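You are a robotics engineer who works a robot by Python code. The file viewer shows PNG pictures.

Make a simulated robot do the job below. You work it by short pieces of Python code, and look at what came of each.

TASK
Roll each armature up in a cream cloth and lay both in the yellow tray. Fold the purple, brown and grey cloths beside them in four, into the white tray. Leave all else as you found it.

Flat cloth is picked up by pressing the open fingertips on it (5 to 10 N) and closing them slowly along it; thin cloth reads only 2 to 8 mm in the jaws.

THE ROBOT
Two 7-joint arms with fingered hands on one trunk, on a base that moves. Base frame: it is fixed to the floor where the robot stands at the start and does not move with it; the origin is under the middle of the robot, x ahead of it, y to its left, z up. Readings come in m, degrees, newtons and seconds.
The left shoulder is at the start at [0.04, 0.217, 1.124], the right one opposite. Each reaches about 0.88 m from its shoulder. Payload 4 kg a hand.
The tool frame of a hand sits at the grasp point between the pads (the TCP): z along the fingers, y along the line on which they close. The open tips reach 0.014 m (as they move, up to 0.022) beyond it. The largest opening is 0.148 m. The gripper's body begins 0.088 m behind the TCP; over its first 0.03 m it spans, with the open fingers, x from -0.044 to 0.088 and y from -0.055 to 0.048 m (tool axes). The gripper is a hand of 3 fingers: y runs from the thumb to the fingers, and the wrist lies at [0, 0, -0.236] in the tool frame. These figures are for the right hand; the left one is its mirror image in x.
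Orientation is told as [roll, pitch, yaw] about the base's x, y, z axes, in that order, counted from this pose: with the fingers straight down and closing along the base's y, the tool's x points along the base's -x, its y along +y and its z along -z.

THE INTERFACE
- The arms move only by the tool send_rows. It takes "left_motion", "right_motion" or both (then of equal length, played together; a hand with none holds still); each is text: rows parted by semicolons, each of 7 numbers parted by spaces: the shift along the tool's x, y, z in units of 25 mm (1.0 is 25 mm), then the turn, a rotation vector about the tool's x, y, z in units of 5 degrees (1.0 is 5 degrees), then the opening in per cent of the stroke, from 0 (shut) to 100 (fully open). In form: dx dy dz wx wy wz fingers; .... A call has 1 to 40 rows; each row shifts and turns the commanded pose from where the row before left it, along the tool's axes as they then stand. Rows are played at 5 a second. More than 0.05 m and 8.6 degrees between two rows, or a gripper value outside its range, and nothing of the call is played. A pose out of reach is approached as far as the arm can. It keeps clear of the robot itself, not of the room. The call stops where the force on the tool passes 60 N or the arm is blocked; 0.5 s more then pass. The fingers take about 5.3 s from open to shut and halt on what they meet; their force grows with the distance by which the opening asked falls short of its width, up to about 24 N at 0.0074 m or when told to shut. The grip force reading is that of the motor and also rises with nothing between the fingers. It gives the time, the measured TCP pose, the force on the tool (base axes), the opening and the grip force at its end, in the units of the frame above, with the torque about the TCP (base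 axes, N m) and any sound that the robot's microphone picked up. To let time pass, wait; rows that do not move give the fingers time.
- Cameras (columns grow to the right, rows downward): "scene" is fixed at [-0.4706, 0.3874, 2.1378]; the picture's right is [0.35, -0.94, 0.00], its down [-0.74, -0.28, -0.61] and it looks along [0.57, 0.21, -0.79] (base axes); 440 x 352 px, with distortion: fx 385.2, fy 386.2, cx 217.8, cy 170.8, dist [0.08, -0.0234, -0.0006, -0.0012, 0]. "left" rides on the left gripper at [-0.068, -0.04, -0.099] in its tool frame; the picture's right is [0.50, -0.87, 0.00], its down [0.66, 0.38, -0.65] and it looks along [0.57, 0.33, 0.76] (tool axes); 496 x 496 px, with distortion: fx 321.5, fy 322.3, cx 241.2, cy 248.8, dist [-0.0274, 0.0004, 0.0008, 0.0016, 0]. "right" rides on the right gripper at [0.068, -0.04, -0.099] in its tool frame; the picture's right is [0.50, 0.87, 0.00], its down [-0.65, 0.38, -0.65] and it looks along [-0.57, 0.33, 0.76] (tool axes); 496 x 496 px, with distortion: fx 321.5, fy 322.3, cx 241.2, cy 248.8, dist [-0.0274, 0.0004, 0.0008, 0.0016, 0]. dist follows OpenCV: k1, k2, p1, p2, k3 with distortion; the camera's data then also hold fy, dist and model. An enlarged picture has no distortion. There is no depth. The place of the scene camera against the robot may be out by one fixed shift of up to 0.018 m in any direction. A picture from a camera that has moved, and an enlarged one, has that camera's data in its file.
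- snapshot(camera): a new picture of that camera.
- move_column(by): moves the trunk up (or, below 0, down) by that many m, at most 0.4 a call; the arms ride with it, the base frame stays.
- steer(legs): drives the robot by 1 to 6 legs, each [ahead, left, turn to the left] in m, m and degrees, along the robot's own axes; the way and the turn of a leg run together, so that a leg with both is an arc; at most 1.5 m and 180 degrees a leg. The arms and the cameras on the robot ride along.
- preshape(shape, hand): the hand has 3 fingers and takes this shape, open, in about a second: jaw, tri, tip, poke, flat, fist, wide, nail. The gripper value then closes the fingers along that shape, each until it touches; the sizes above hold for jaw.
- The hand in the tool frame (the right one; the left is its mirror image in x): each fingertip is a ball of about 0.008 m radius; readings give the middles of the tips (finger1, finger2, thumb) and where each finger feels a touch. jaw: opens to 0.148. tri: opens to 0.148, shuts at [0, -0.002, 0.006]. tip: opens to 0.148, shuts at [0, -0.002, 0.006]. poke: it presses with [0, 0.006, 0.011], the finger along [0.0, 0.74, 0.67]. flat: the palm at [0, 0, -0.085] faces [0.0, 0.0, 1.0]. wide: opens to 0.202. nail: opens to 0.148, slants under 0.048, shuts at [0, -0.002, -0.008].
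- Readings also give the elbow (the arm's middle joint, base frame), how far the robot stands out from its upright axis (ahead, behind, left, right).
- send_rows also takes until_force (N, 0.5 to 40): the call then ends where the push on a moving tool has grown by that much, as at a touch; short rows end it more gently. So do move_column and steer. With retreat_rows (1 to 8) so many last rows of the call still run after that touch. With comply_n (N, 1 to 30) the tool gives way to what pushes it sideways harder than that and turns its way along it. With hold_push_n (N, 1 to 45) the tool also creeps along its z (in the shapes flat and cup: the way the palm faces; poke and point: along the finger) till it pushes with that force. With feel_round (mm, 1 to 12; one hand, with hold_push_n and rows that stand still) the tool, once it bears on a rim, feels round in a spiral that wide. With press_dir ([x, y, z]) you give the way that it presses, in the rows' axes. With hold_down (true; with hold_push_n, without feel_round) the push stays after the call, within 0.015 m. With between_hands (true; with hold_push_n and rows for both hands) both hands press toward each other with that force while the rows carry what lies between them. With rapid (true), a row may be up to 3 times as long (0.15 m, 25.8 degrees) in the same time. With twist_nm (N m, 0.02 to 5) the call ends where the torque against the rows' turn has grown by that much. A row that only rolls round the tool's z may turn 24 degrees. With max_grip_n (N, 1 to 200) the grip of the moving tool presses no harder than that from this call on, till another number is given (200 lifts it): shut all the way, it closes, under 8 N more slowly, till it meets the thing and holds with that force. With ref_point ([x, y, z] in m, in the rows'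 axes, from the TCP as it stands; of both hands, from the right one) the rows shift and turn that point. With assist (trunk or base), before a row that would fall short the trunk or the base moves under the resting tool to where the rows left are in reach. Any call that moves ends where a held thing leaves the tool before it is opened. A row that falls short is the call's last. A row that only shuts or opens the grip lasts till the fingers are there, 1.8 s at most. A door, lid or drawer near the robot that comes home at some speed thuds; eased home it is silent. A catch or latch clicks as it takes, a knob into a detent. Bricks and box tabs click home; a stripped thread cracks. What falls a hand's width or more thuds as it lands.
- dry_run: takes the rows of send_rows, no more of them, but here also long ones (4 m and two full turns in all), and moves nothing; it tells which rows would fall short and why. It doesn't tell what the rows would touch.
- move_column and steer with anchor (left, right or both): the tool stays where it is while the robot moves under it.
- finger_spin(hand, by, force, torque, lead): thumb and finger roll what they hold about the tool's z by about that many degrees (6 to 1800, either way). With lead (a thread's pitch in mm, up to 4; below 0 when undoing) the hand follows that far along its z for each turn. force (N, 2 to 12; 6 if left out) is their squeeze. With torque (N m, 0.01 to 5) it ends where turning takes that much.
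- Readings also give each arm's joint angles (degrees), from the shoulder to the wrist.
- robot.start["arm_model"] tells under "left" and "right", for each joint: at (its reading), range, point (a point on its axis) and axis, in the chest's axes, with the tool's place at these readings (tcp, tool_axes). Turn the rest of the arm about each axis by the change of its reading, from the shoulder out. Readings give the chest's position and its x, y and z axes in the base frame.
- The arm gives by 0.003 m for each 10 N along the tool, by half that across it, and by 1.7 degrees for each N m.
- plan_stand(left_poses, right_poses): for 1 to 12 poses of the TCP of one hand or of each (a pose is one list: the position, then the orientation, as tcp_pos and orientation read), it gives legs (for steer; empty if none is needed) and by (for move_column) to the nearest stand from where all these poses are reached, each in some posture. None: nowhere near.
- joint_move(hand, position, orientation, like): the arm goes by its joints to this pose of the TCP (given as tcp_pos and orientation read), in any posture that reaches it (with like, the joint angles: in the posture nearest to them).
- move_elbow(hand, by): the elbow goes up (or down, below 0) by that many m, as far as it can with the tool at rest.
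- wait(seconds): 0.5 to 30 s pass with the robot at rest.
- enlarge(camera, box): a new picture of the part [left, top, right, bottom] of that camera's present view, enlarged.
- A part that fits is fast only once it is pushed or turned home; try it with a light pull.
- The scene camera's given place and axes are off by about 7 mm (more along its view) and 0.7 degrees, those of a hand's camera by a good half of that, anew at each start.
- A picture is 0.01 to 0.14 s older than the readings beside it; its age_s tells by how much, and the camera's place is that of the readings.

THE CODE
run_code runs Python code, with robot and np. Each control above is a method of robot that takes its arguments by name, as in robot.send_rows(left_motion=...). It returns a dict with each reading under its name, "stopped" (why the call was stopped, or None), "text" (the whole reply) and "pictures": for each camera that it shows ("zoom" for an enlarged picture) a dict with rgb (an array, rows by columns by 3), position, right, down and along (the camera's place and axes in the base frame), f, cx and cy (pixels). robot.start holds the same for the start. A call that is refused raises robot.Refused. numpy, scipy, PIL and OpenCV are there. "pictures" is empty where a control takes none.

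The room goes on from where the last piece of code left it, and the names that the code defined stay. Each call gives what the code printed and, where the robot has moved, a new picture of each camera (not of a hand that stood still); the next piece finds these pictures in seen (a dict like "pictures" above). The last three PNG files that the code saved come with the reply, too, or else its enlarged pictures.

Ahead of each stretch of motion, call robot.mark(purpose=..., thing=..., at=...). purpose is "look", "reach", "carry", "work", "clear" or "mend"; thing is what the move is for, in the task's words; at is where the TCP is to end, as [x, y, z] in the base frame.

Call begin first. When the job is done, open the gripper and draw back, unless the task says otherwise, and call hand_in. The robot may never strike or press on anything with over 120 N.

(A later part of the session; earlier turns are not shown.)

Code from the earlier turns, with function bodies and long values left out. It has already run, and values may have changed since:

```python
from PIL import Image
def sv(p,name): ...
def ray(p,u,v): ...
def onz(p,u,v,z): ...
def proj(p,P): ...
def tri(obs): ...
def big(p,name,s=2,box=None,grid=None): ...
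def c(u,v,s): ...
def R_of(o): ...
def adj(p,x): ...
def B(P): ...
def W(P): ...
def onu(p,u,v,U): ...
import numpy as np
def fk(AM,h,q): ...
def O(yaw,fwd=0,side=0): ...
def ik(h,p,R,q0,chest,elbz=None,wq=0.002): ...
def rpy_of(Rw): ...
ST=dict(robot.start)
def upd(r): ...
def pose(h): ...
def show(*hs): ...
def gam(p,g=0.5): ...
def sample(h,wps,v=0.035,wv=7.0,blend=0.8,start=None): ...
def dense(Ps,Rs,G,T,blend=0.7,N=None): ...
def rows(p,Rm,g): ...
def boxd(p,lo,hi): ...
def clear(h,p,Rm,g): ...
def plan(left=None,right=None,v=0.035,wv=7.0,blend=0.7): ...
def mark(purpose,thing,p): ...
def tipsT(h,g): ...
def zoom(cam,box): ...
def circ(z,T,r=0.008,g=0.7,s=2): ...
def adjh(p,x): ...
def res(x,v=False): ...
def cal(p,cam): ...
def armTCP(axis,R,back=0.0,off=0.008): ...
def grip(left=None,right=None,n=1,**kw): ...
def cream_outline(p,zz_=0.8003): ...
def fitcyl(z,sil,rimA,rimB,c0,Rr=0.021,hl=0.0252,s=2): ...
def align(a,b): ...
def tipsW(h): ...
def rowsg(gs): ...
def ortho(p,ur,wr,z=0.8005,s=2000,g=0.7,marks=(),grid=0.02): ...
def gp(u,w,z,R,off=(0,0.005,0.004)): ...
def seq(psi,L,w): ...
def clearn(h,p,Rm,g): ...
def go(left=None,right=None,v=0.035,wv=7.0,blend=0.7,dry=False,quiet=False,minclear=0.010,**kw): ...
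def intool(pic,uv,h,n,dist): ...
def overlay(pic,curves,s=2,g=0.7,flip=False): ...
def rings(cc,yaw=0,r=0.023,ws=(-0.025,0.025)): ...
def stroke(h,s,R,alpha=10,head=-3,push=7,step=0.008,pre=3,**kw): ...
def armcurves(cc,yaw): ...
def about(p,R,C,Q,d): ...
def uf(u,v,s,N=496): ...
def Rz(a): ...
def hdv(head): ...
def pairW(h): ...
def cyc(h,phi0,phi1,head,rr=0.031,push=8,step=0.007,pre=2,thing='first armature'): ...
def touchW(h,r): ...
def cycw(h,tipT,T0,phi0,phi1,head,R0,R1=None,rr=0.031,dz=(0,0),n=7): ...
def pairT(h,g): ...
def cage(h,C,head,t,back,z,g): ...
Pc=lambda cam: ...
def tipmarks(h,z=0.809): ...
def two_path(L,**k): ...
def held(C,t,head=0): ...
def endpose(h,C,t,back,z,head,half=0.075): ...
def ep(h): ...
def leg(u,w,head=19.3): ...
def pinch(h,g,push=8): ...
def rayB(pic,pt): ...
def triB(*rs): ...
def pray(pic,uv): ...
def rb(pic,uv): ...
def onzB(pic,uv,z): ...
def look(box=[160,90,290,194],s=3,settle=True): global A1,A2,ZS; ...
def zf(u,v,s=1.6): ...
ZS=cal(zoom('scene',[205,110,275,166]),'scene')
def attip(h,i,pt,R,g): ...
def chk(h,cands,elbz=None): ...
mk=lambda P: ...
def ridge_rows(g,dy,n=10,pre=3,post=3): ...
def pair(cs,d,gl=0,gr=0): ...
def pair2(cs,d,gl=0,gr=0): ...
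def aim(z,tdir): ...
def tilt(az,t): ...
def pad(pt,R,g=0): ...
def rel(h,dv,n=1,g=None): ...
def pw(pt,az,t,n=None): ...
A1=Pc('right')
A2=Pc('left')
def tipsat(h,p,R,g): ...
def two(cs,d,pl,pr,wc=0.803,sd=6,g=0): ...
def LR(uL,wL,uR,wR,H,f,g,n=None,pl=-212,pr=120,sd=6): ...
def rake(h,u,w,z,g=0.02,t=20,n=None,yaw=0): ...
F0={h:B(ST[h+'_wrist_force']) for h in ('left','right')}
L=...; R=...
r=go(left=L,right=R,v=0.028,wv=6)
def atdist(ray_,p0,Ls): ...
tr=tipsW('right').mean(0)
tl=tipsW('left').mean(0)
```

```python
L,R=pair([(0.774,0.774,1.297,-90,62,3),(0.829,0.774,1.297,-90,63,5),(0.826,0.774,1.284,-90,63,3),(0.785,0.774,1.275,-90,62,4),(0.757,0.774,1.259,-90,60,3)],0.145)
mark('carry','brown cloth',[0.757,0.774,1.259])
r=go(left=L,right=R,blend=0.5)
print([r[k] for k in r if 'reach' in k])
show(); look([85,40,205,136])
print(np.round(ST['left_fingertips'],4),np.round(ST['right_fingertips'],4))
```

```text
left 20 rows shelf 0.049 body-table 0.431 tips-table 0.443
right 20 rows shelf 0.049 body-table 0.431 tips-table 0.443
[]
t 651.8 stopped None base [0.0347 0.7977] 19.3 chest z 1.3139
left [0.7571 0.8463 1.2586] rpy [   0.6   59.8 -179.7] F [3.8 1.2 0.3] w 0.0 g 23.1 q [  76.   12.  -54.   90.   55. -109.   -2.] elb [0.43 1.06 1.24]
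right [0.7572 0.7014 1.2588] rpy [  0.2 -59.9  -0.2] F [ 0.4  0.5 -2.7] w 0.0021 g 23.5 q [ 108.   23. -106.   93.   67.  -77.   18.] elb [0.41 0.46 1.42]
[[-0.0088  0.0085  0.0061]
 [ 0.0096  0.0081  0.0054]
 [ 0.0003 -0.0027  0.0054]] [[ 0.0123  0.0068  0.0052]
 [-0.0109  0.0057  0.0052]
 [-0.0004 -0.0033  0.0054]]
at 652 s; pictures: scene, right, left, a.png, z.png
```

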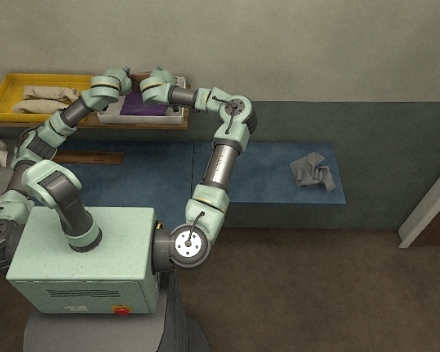

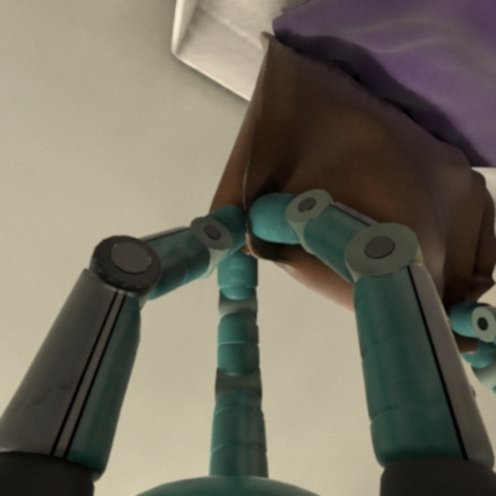

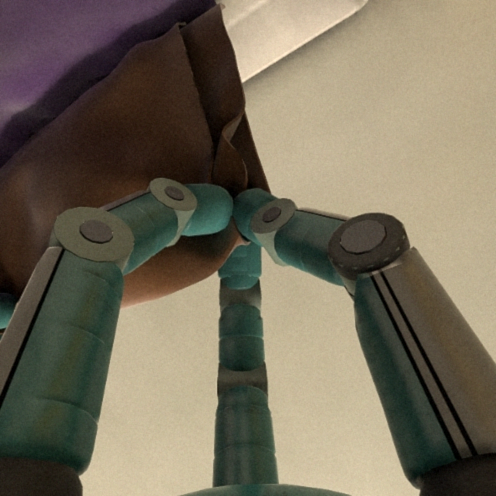

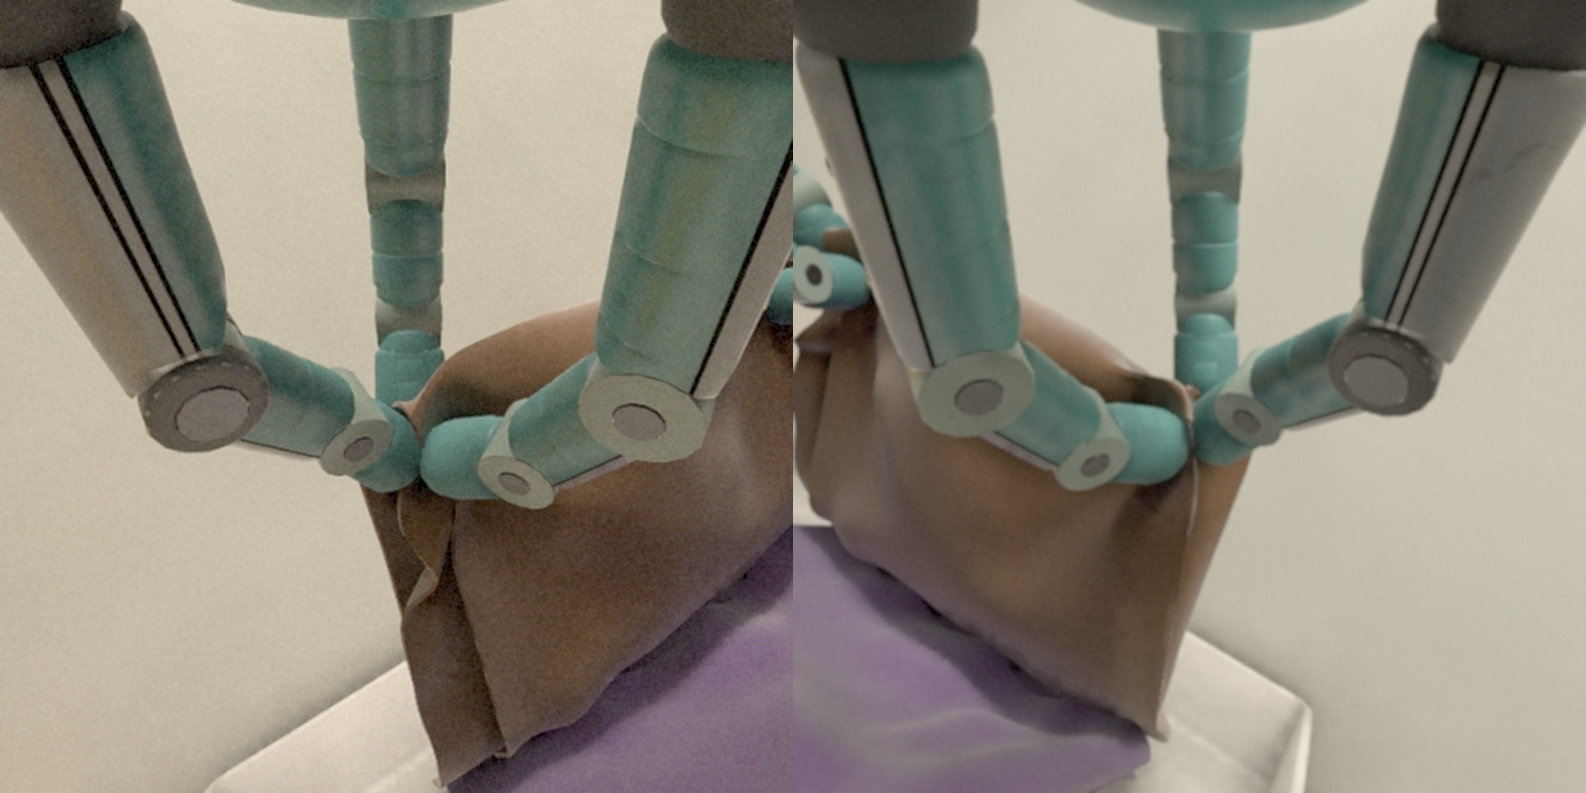

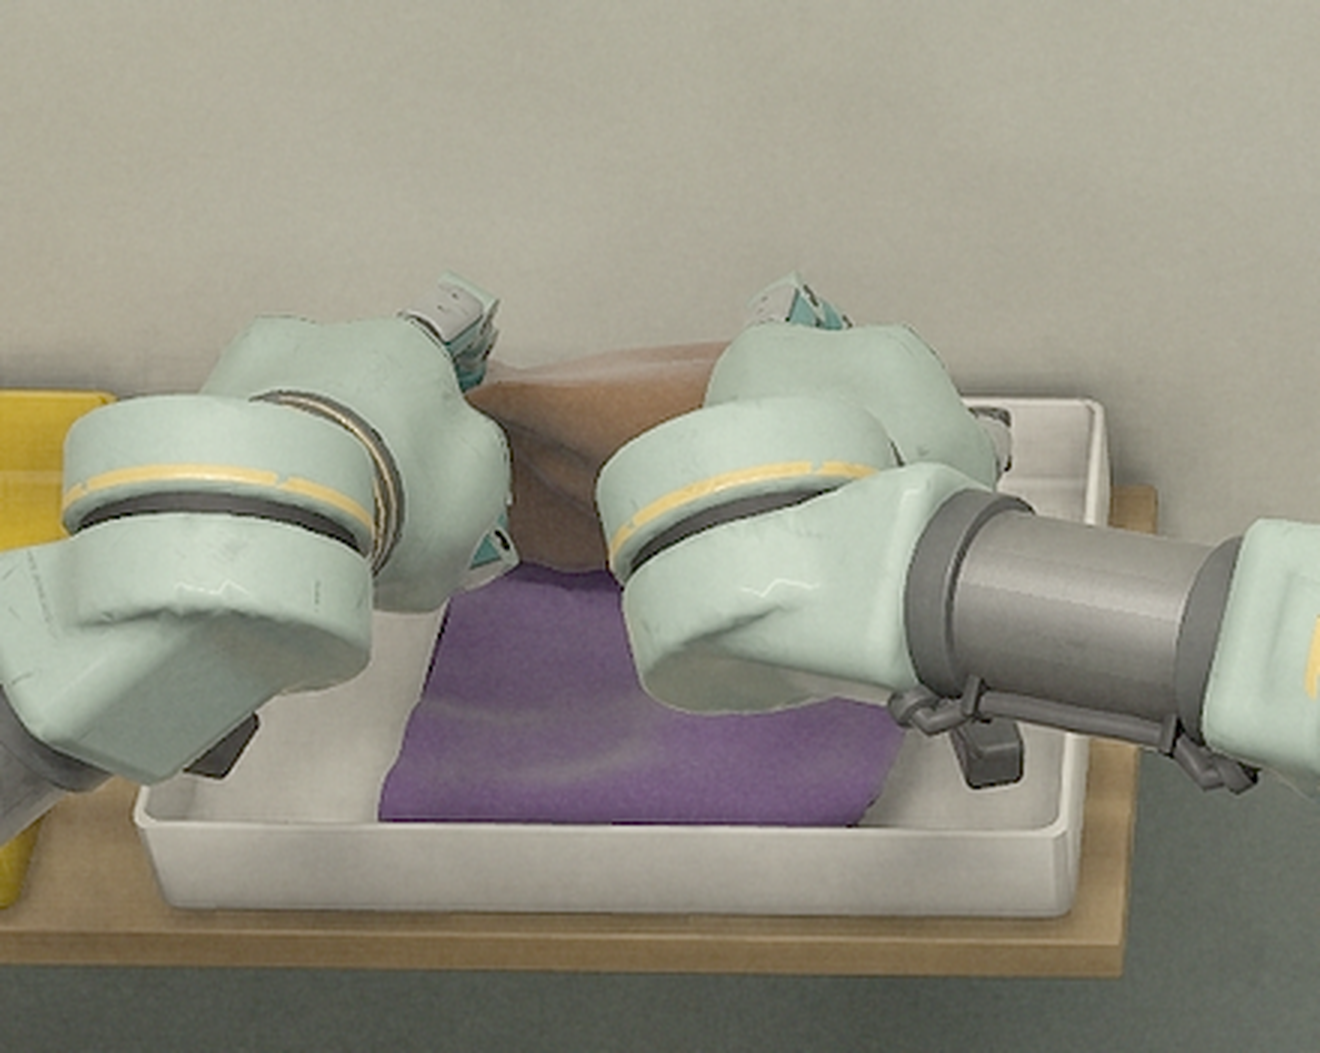

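```python
for p in [(1165,738),(1060,700),(930,610),(840,545)]: print(onzB(A1,zf(*p),1.153).round(3))
for p in [(445,785),(510,755),(620,680),(780,530)]: print(onzB(A2,uf(*p,1.6),1.153).round(3))
L,R=pair([(0.732,0.774,1.234,-90,55,3),(0.716,0.774,1.213,-90,50,3),(0.708,0.774,1.200,-90,46,3)],0.145)
mark('carry','brown cloth',[0.708,0.774,1.20])
r=go(left=L,right=R,blend=0.5)
print([r[k] for k in r if 'reach' in k])
show(); look([85,50,205,146])
```

```text
[0.829 0.685 1.153]
[0.81  0.719 1.153]
[0.808 0.779 1.153]
[0.806 0.83  1.153]
[0.822 0.864 1.153]
[0.814 0.843 1.153]
[0.81  0.798 1.153]
[0.823 0.69  1.153]
left 11 rows shelf 0.043 body-table 0.403 tips-table 0.383
right 11 rows shelf 0.043 body-table 0.403 tips-table 0.383
[]
t 654.7 stopped None base [0.0347 0.7977] 19.3 chest z 1.3142
left [0.7076 0.8465 1.2002] rpy [   0.    45.9 -179.9] F [3.2 1.  0.8] w 0.0 g 23.7 q [  72.   12.  -52.   94.   72. -126.    8.] elb [0.43 1.06 1.22]
right [0.7077 0.7015 1.2001] rpy [ -0.  -46.1   0.2] F [ 0.   0.4 -1.8] w 0.0021 g 23.6 q [ 109.   24. -108.   97.   81.  -78.   16.] elb [0.41 0.46 1.42]
at 655 s; pictures: scene, right, left, a.png, z.png
```

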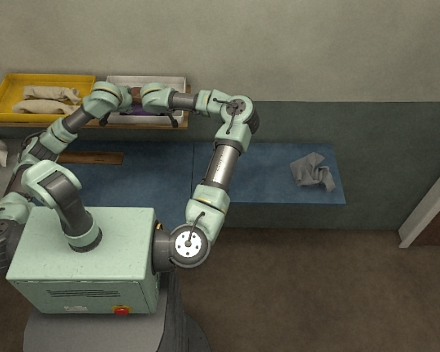

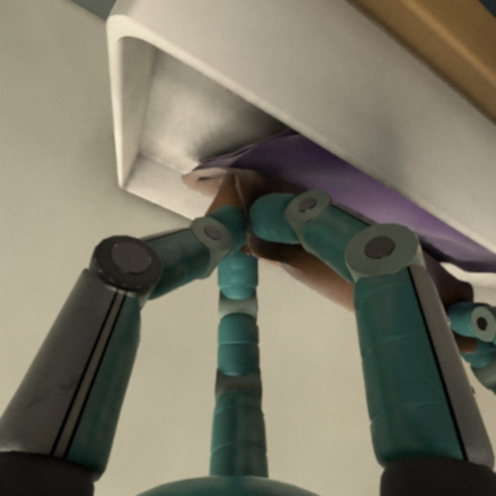

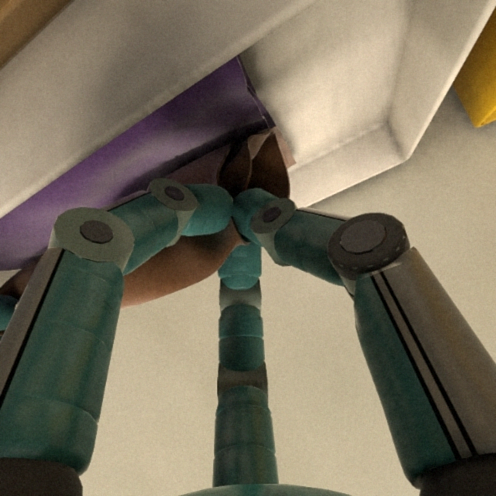

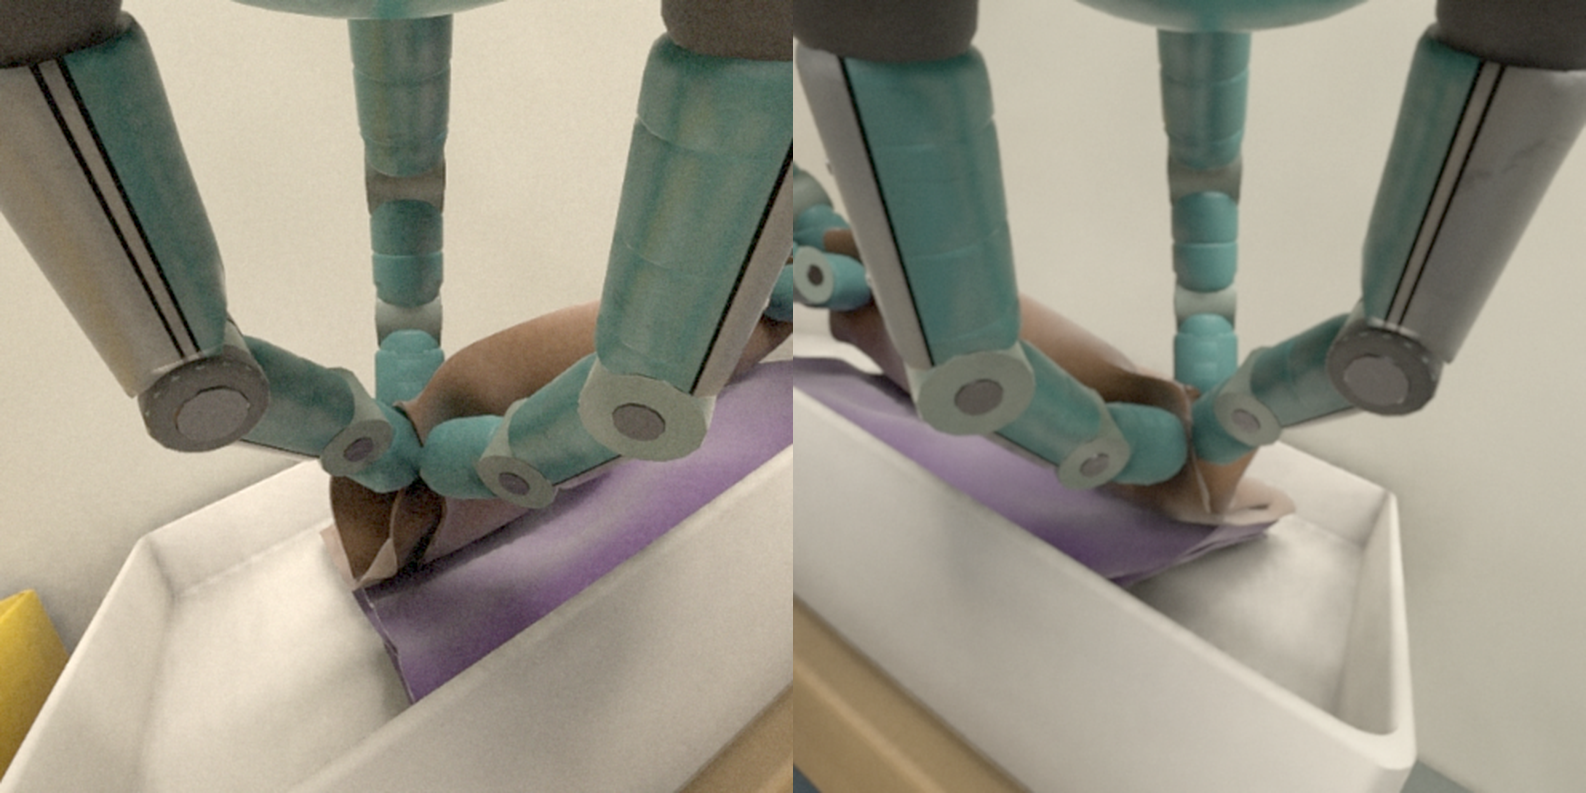

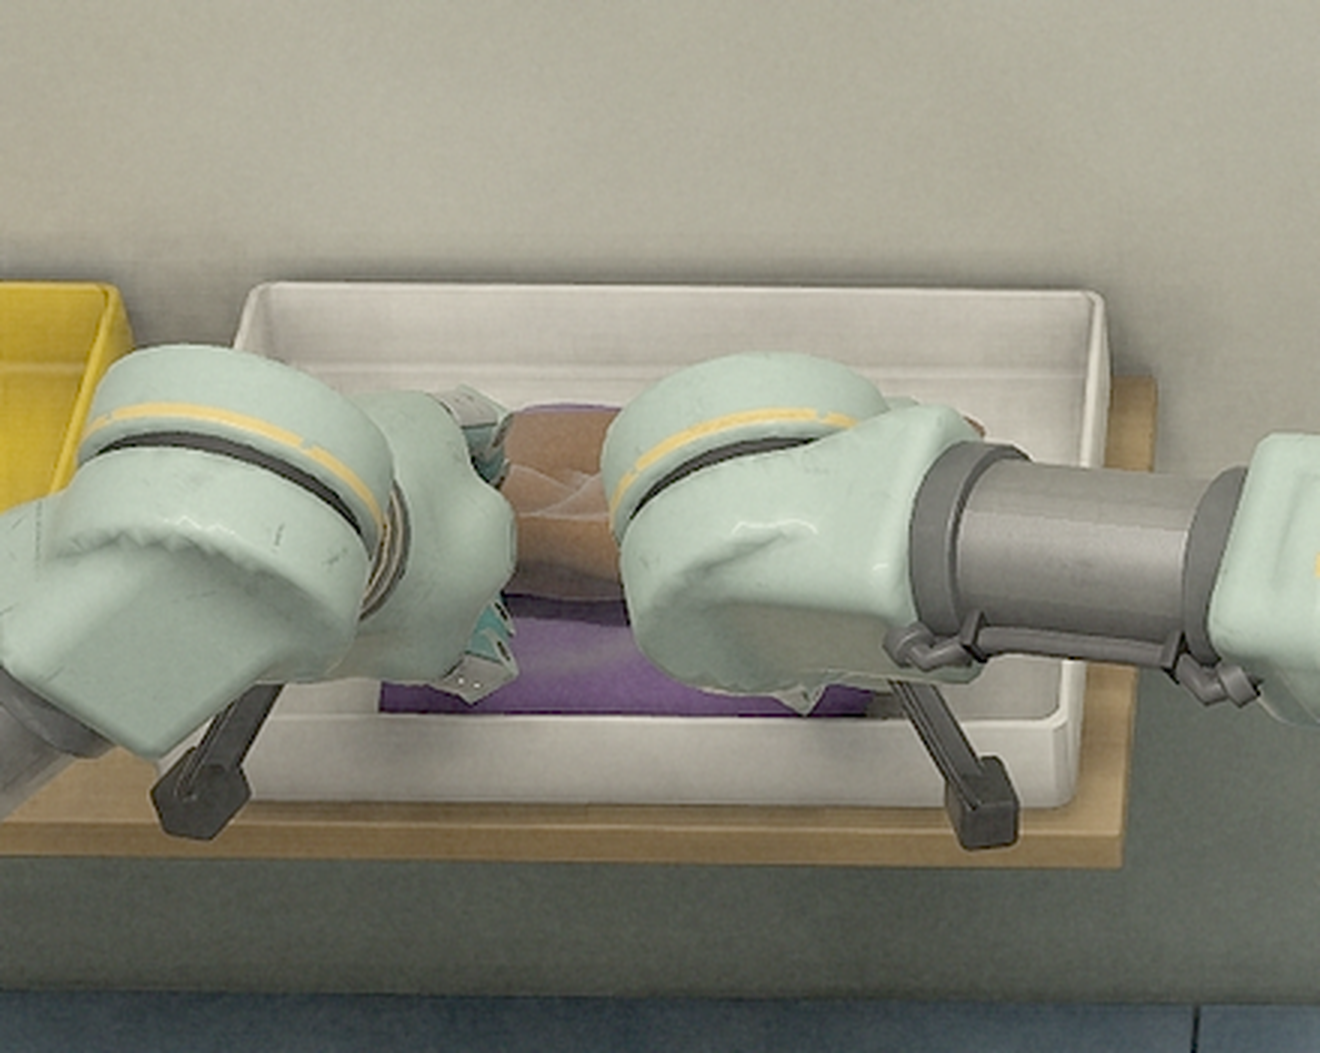

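```python
mark('clear','brown cloth',[0.56,0.774,1.25])
L=[([0.706,0.848,1.206],O(-180,46),0.028,5),([0.690,0.872,1.214],O(-180,46),0.032,3),([0.665,0.895,1.232],O(-185,45),0.034,3),([0.58,0.90,1.25],O(-205,38),0.04)]
R=[([0.706,0.700,1.206],O(0,46),0.028,5),([0.690,0.676,1.214],O(0,46),0.032,3),([0.665,0.655,1.232],O(4,45),0.034,3),([0.58,0.65,1.25],O(20,38),0.04)]
r=go(left=L,right=R,v=0.028,blend=0.5)
print([r[k] for k in r if 'reach' in k])
show(); look([100,60,200,140])
```

```text
left 16 rows shelf 0.044 body-table 0.404 tips-table 0.381
right 16 rows shelf 0.044 body-table 0.403 tips-table 0.381
[]
t 658.6 stopped None base [0.0347 0.7977] 19.3 chest z 1.3145
left [0.5795 0.8996 1.2498] rpy [-18.4  33.8 149.6] F [2.5 1.3 1. ] w 0.0401 g 0.1 q [  90.   28.  -65.  118.  116. -140.   18.] elb [0.41 1.16 1.33]
right [0.5803 0.6501 1.2501] rpy [-15.1 -35.2  24.5] F [ 0.5 -0.3 -1.8] w 0.0403 g 0.1 q [ 124.   35. -109.  120.  101.  -88.    3.] elb [0.34 0.39 1.48]
at 659 s; pictures: scene, right, left, a.png, z.png
```

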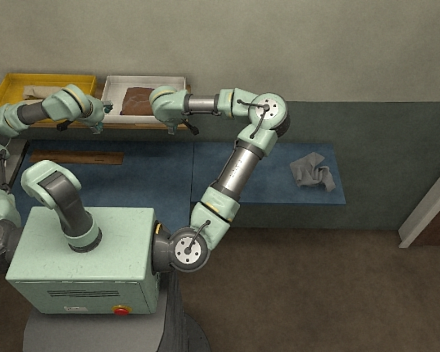

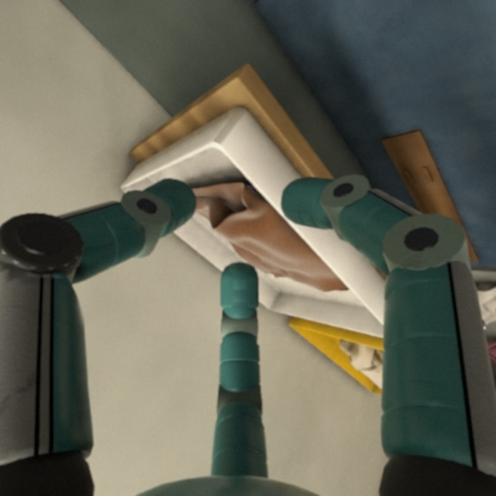

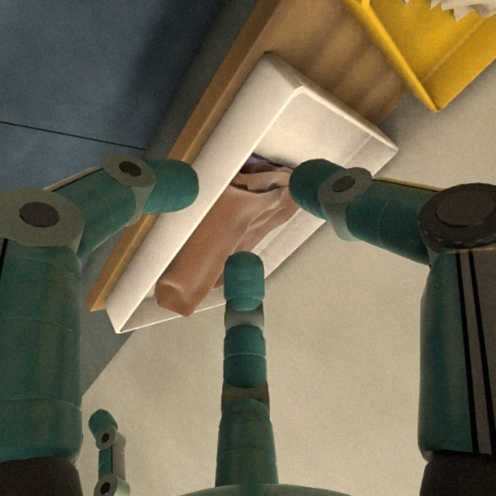

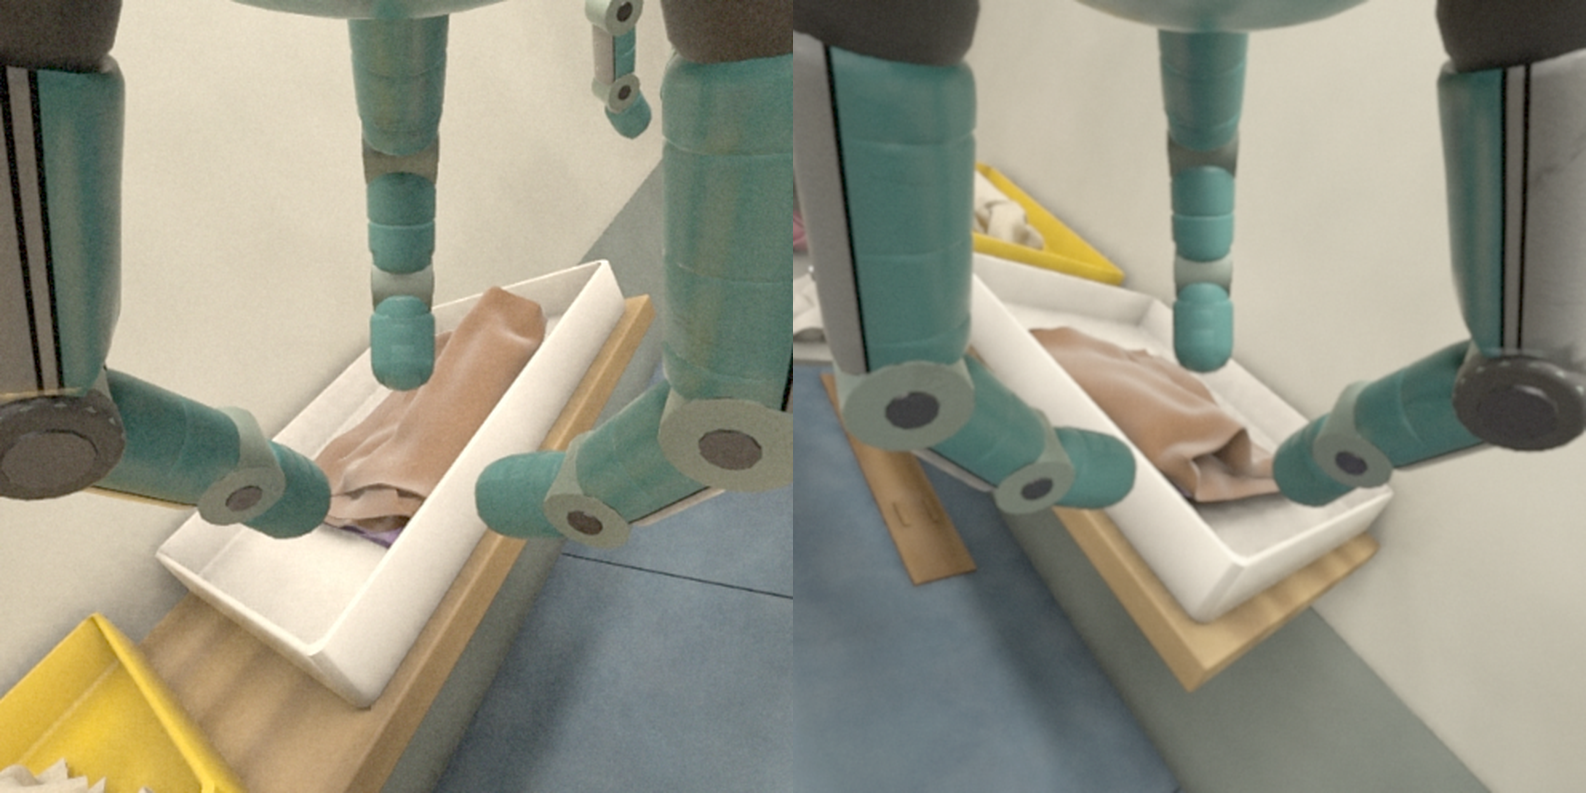

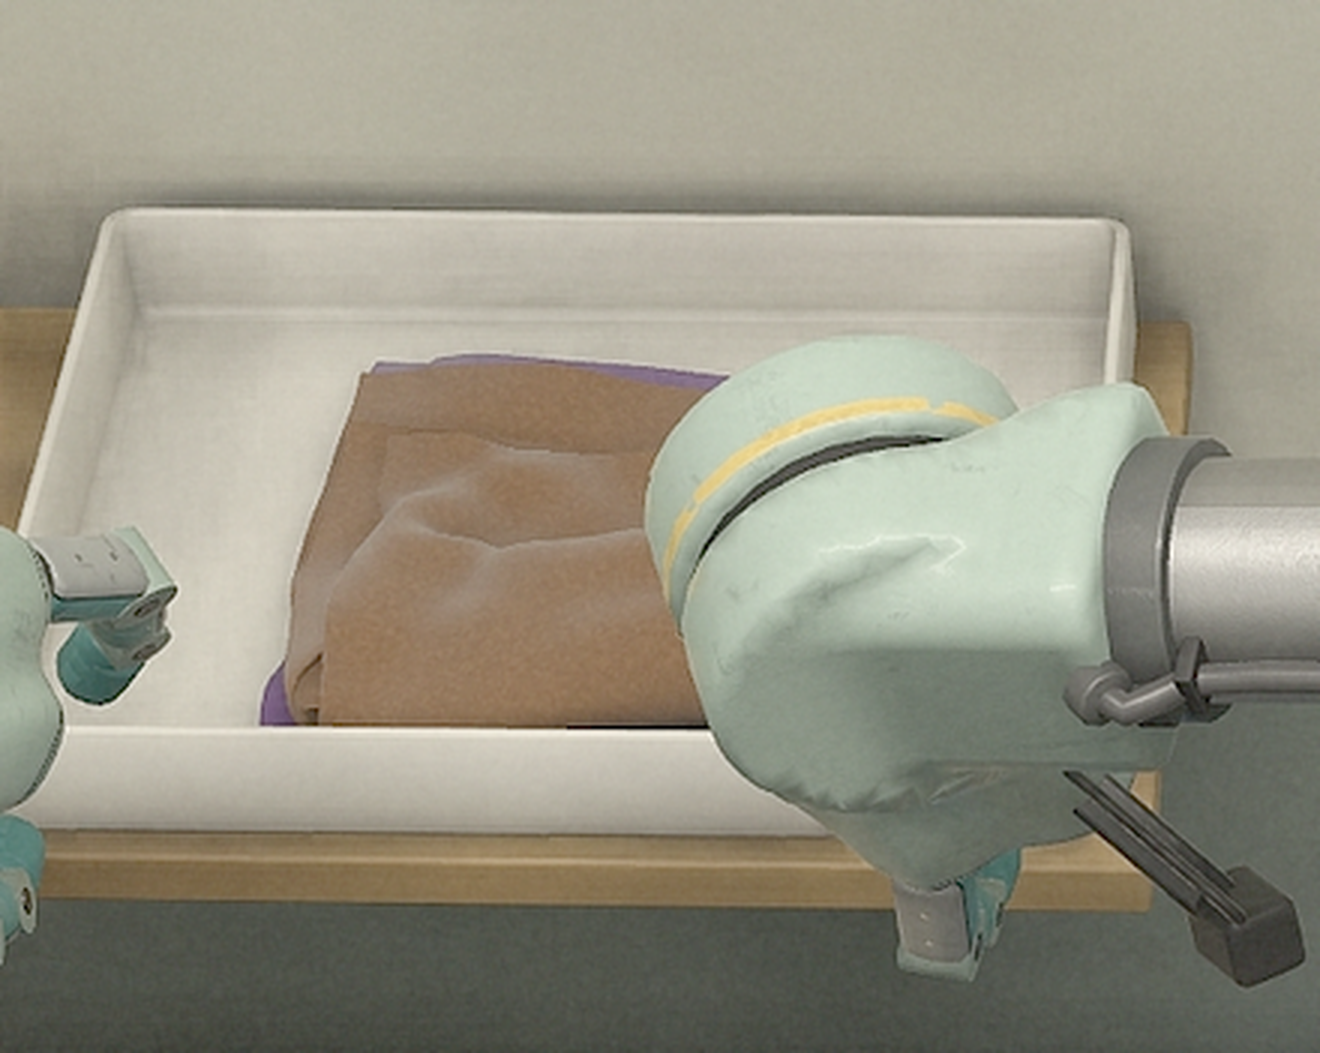

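```python
ZL=cal(zoom('left',[145,160,305,320]),'left'); ZR=cal(zoom('right',[185,150,355,320]),'right')
Image.fromarray(np.hstack([overlay(ZL,[],1.6,0.6,True),overlay(ZR,[],1.6,0.6,True)])).save('a.png')
Z1=cal(zoom('scene',[112,82,172,126]),'scene')
Image.fromarray(ortho(Z1,(0.64,0.87),(0.70,0.92),z=1.158,s=4500,g=0.6)).save('o.png')
```

```text
at 659 s; pictures: a.png, o.png
```

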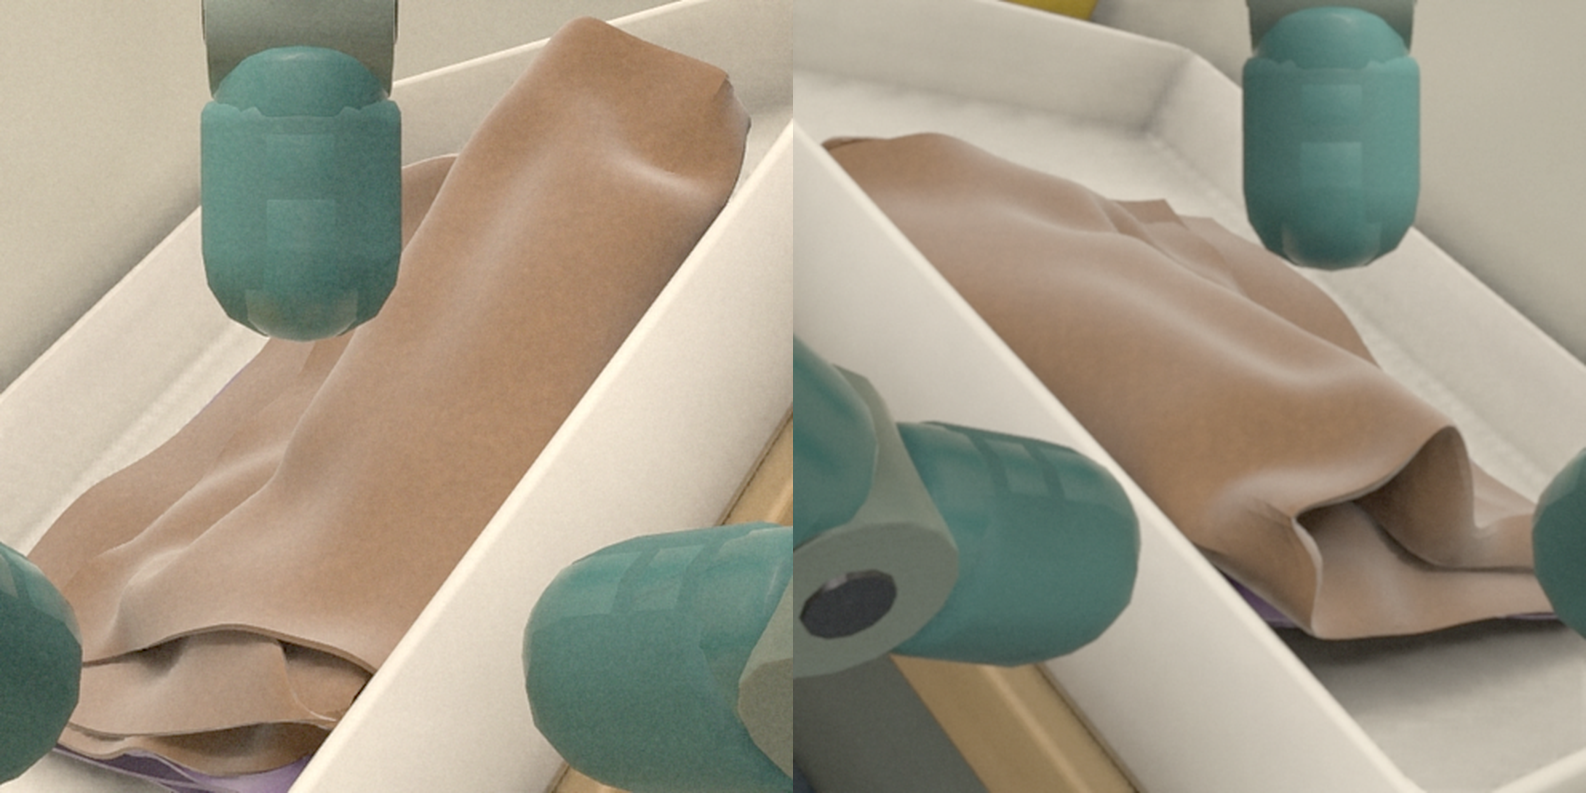

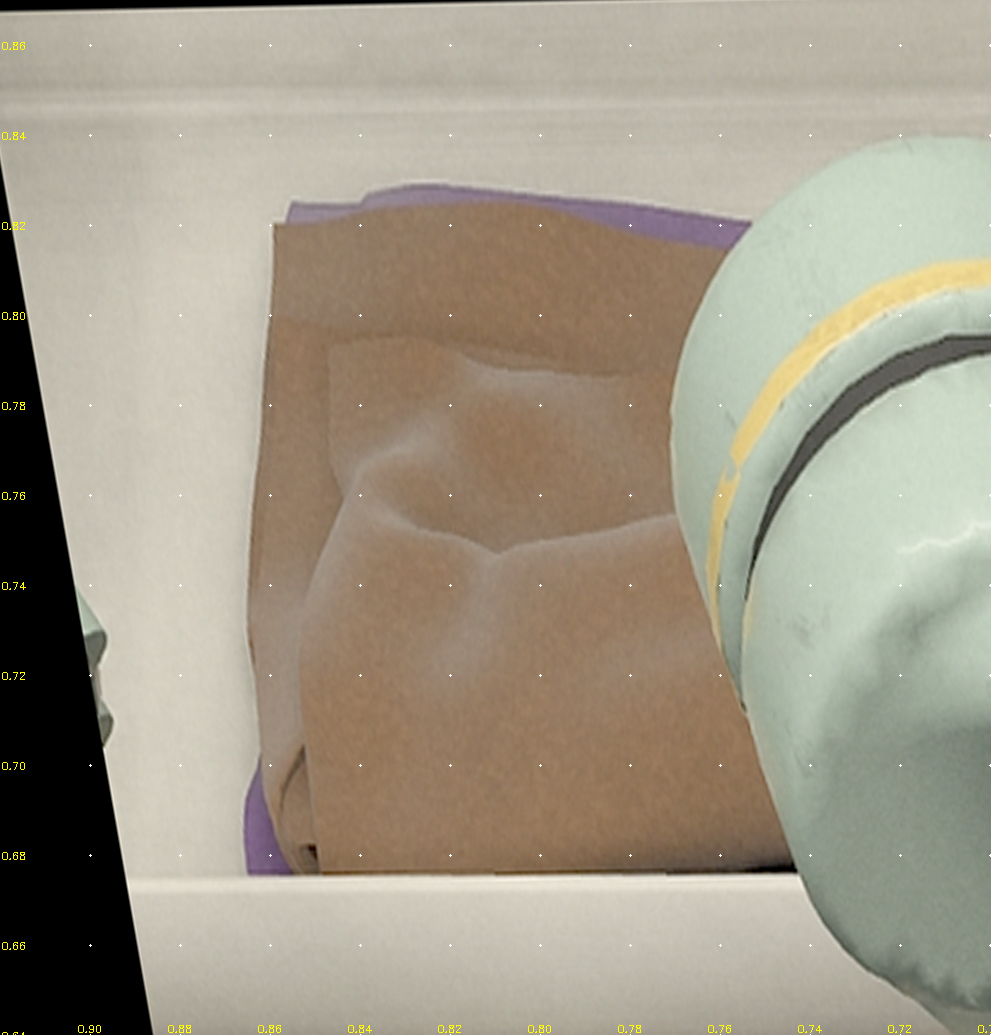

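```python
x,e=triB(rb(ZL,uf(585,18,1.6)),rb(ZR,zf(1450,428))); print('crest',x,e)
print('front',*triB(rb(ZL,uf(728,75,1.6)),rb(ZR,zf(1297,517))))
print('foot',onzB(ZR,zf(1478,530),1.158),onzB(ZR,zf(1440,562),1.156),'low front',onzB(ZR,zf(1312,632),1.152))
print('far edge',onzB(A1,zf(1275,470),1.156), onzB(ZL,uf(310,345,1.6),1.156),onzB(ZL,uf(450,157,1.6),1.16))
def lowpad(h,pt,R,g=0,n=None):
    T=tipsT(h,g)@R.T; i=np.argmin(T[:,2]); p=np.array(pt,float); c0=T[T[:,2]<T[i,2]+0.002].mean(0)
    return (np.array([p[0]-c0[0],p[1]-c0[1],p[2]-T[i,2]]),R,g)+((n,) if n else ())
def knuck(h,p,R,g=0):
    r=0.042+g*0.4
    return (np.array(p)+np.array([[0.866*r,0.5*r,-0.036],[-0.866*r,0.5*r,-0.036],[0,-r,-0.036]])@R.T).round(3)
RLp=O(-270,17,-22)
a=lowpad('left',[0.712,0.768,1.157],RLp); b=pw([0.772,0.738,1.158],40,42); b2=pw([0.815,0.72,1.158],25,42)
chk('left',[a[:2]]); chk('right',[b[:2],b2[:2]])
print(knuck('left',*a[:2]),knuck('right',*b[:2]),knuck('right',*b2[:2]))
```

```text
crest [0.7083 0.6968 1.2   ] [0.0, 0.0]
front [0.6802 0.699  1.1804] [0.0001, 0.0001]
foot [0.7751 0.7082 1.158 ] [0.7539 0.703  1.156 ] low front [0.7036 0.6961 1.152 ]
far edge [0.7959 0.6998 1.156 ] [0.7917 0.7464 1.156 ] [0.7994 0.6662 1.16  ]
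left [0.714 0.764 1.166] q [  80.    4.  -52.   58.   96. -106.  -98.] err 0.000 elb [0.44 1.01 1.27]
right [0.771 0.737 1.165] q [  90.   21.  -84.   65.  102.  -62. -160.] err 0.000 elb [0.43 0.47 1.32]
right [0.814 0.72  1.165] q [  91.   16.  -88.   55.   95.  -61. -146.] err 0.000 elb [0.44 0.5  1.33]
[[0.683 0.741 1.206]
 [0.683 0.808 1.179]
 [0.744 0.782 1.209]] [[0.764 0.684 1.178]
 [0.717 0.74  1.178]
 [0.777 0.742 1.22 ]] [[0.793 0.67  1.178]
 [0.763 0.736 1.178]
 [0.821 0.723 1.22 ]]
at 659 s; pictures: none, as the robot has not moved
```

```python
Lw=[lowpad('left',[0.66,0.82,1.245],O(-245,26,-14),0.008),lowpad('left',[0.712,0.772,1.195],RLp),lowpad('left',[0.713,0.770,1.1565],RLp,n=4)]
Rw=[(np.array([0.69,0.69,1.262]),O(75,38,10),0.008),pw([0.772,0.738,1.195],33,42),pw([0.772,0.738,1.157],33,42,4)]
chk('left',[x[:2] for x in Lw]); chk('right',[x[:2] for x in Rw])
mark('work','brown cloth',Rw[-1][0])
r=go(left=Lw,right=Rw,blend=0.5,v=0.028,wv=8,minclear=0.0)
print([r[k] for k in r if 'reach' in k])
for h in F0: print(h,B(ST[h+'_wrist_force']).round(1),tipsW(h).round(4))
look([100,60,200,140],settle=False)
```

```text
left [0.666 0.816 1.256] q [  82.   10.  -46.   83.  105. -134.  -47.] err 0.000 elb [0.44 1.05 1.29]
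left [0.714 0.768 1.204] q [  81.    1.  -41.   57.   95. -117.  -96.] err 0.000 elb [0.44 0.99 1.28]
left [0.715 0.766 1.165] q [  77.    1.  -42.   58.   91. -113.  -98.] err 0.000 elb [0.44 0.99 1.25]
right [0.69  0.69  1.262] q [111.  29. -99.  92.  99. -79. -71.] err 0.000 elb [0.39 0.43 1.43]
right [0.771 0.737 1.202] q [  95.   21.  -88.   67.   99.  -65. -146.] err 0.000 elb [0.43 0.47 1.35]
right [0.771 0.737 1.164] q [  92.   21.  -88.   68.   95.  -61. -146.] err 0.000 elb [0.43 0.47 1.33]
left 18 rows shelf 0.029 body-table 0.413 tips-table 0.349
right 18 rows shelf 0.012 body-table 0.395 tips-table 0.350
[]
left [0.9 1.  3.1] [[0.714  0.767  1.1586]
 [0.7144 0.7572 1.1621]
 [0.7242 0.7644 1.1632]]
right [ 0.2 -0.8 -0.4] [[0.775  0.7347 1.1585]
 [0.7689 0.7431 1.1584]
 [0.778  0.7419 1.1637]]
at 663 s; pictures: scene, right, left, a.png, z.png
```

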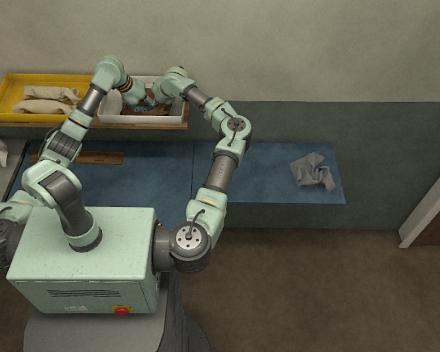

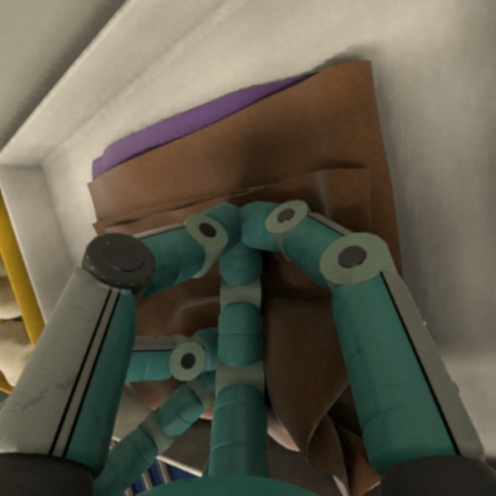

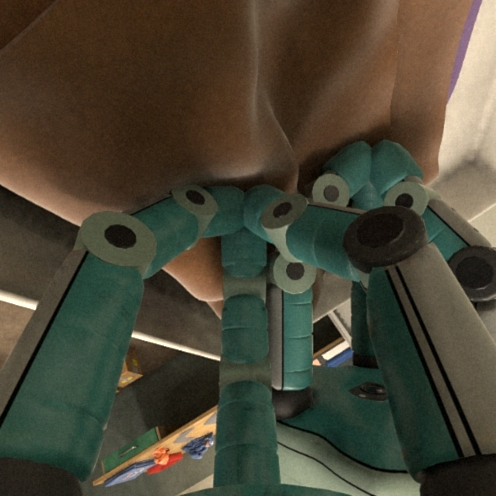

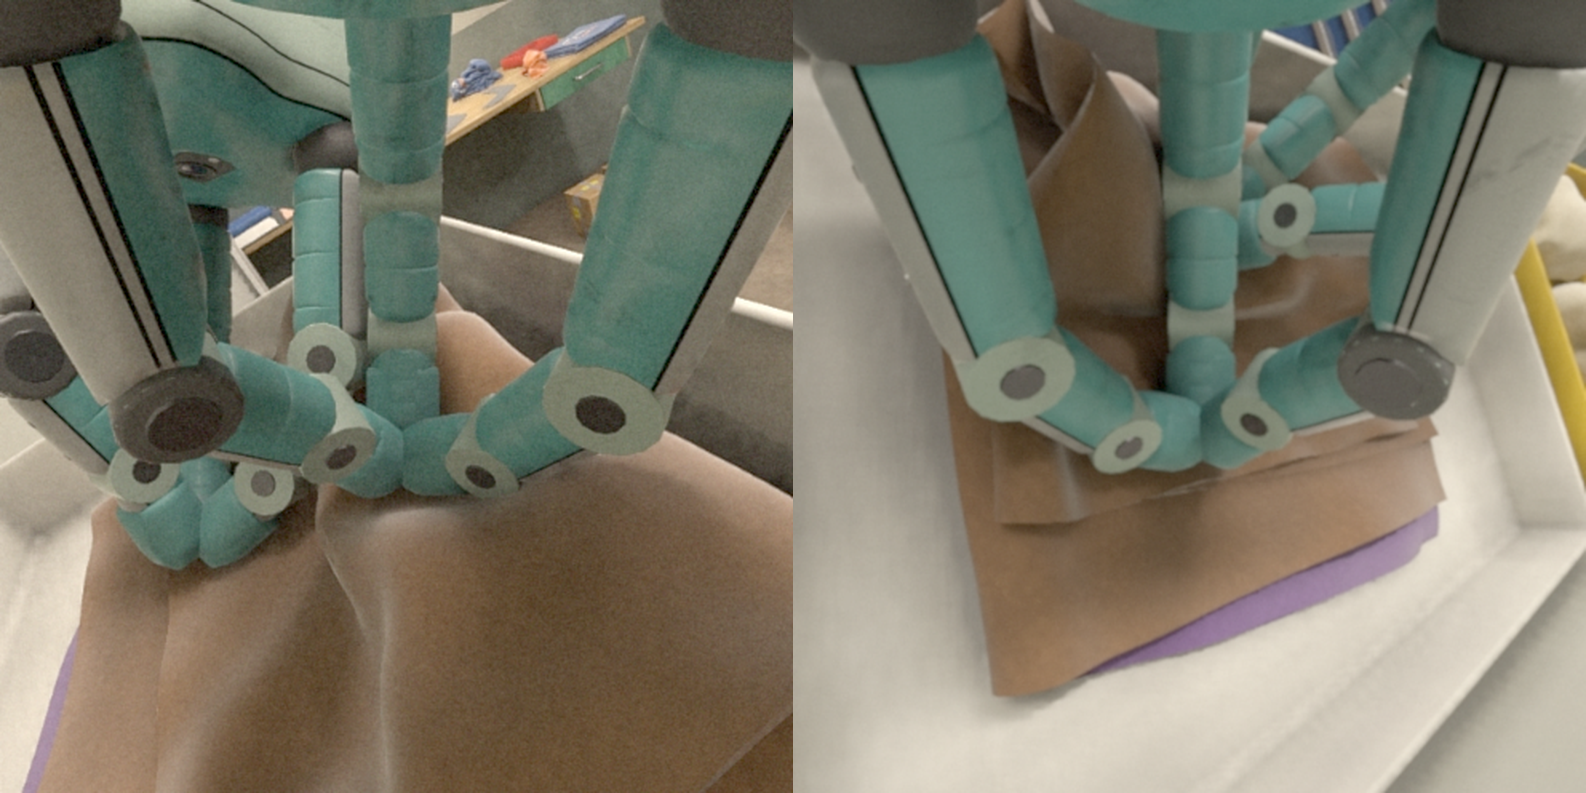

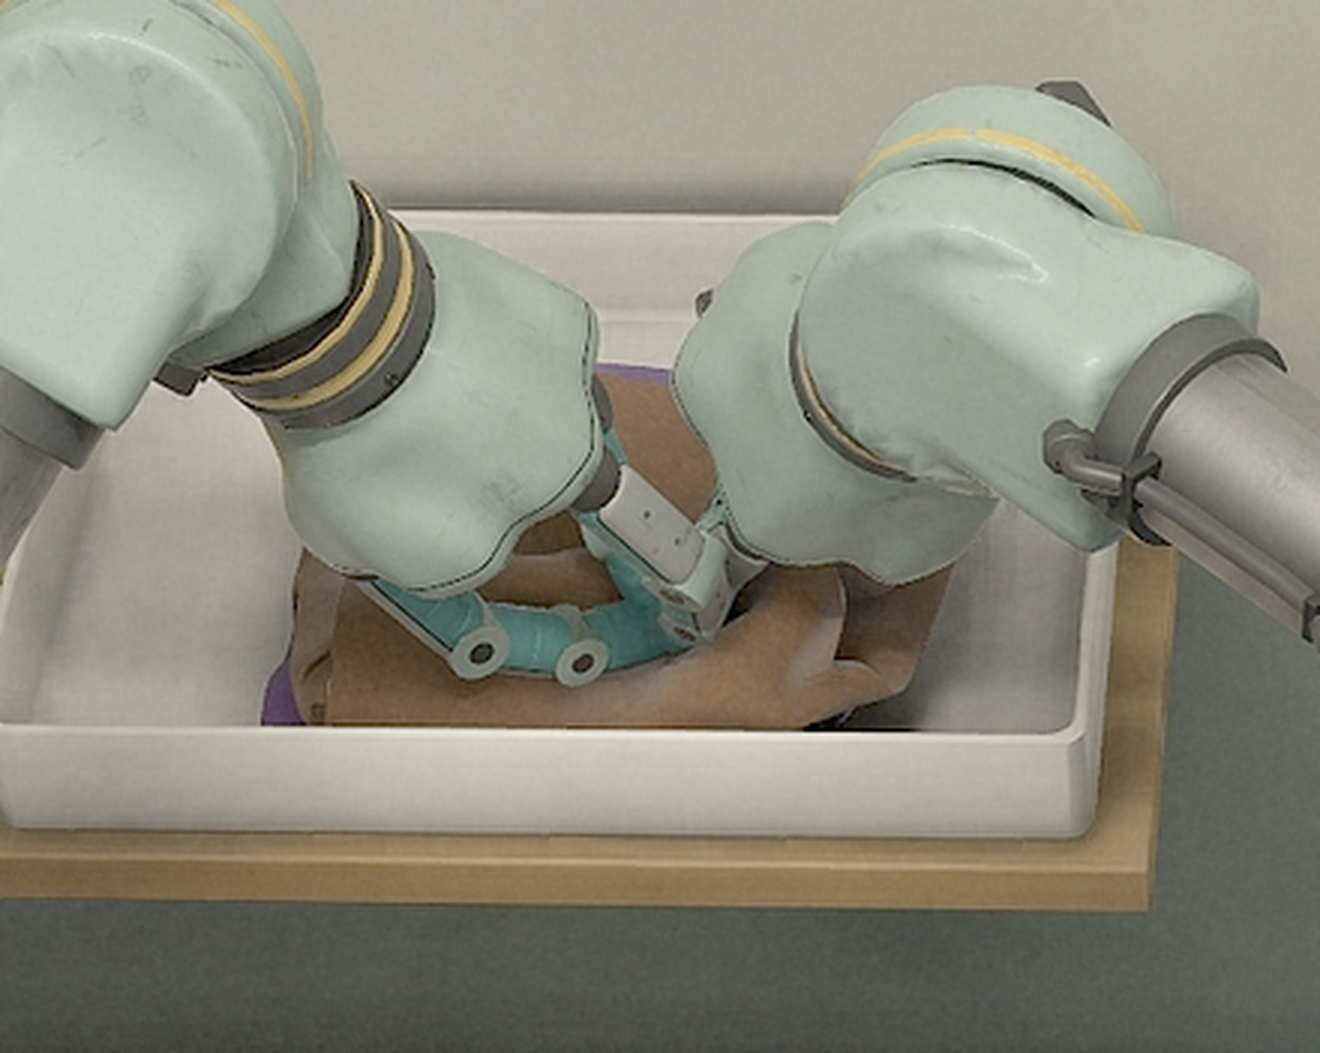

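```python
pl0,Rl0=pose('left')
Lw=[lowpad('left',[0.713,0.770,1.1538],RLp,n=2),lowpad('left',[0.713,0.770,1.1538],RLp,n=6)]
Rw=[pw([0.773,0.738,1.1562],33,42,2),pw([0.812,0.722,1.1562],24,42,6)]
mark('work','brown cloth',Rw[-1][0])
r=go(left=Lw,right=Rw,blend=0.3,minclear=0.0)
print([r[k] for k in r if 'reach' in k])
for h in F0: print(h,B(ST[h+'_wrist_force']).round(1),tipsW(h).round(4))
look([100,60,200,140],settle=False)
```

```text
left 9 rows shelf 0.027 body-table 0.410 tips-table 0.346
right 9 rows shelf 0.011 body-table 0.394 tips-table 0.349
[]
left [1.7 0.1 3.7] [[0.7135 0.7674 1.1548]
 [0.7136 0.7585 1.1597]
 [0.7221 0.7645 1.1593]]
right [-1.8  0.1 -0.2] [[0.8141 0.718  1.1565]
 [0.8095 0.7273 1.1563]
 [0.8183 0.7247 1.1616]]
at 665 s; pictures: scene, right, left, a.png, z.png
```

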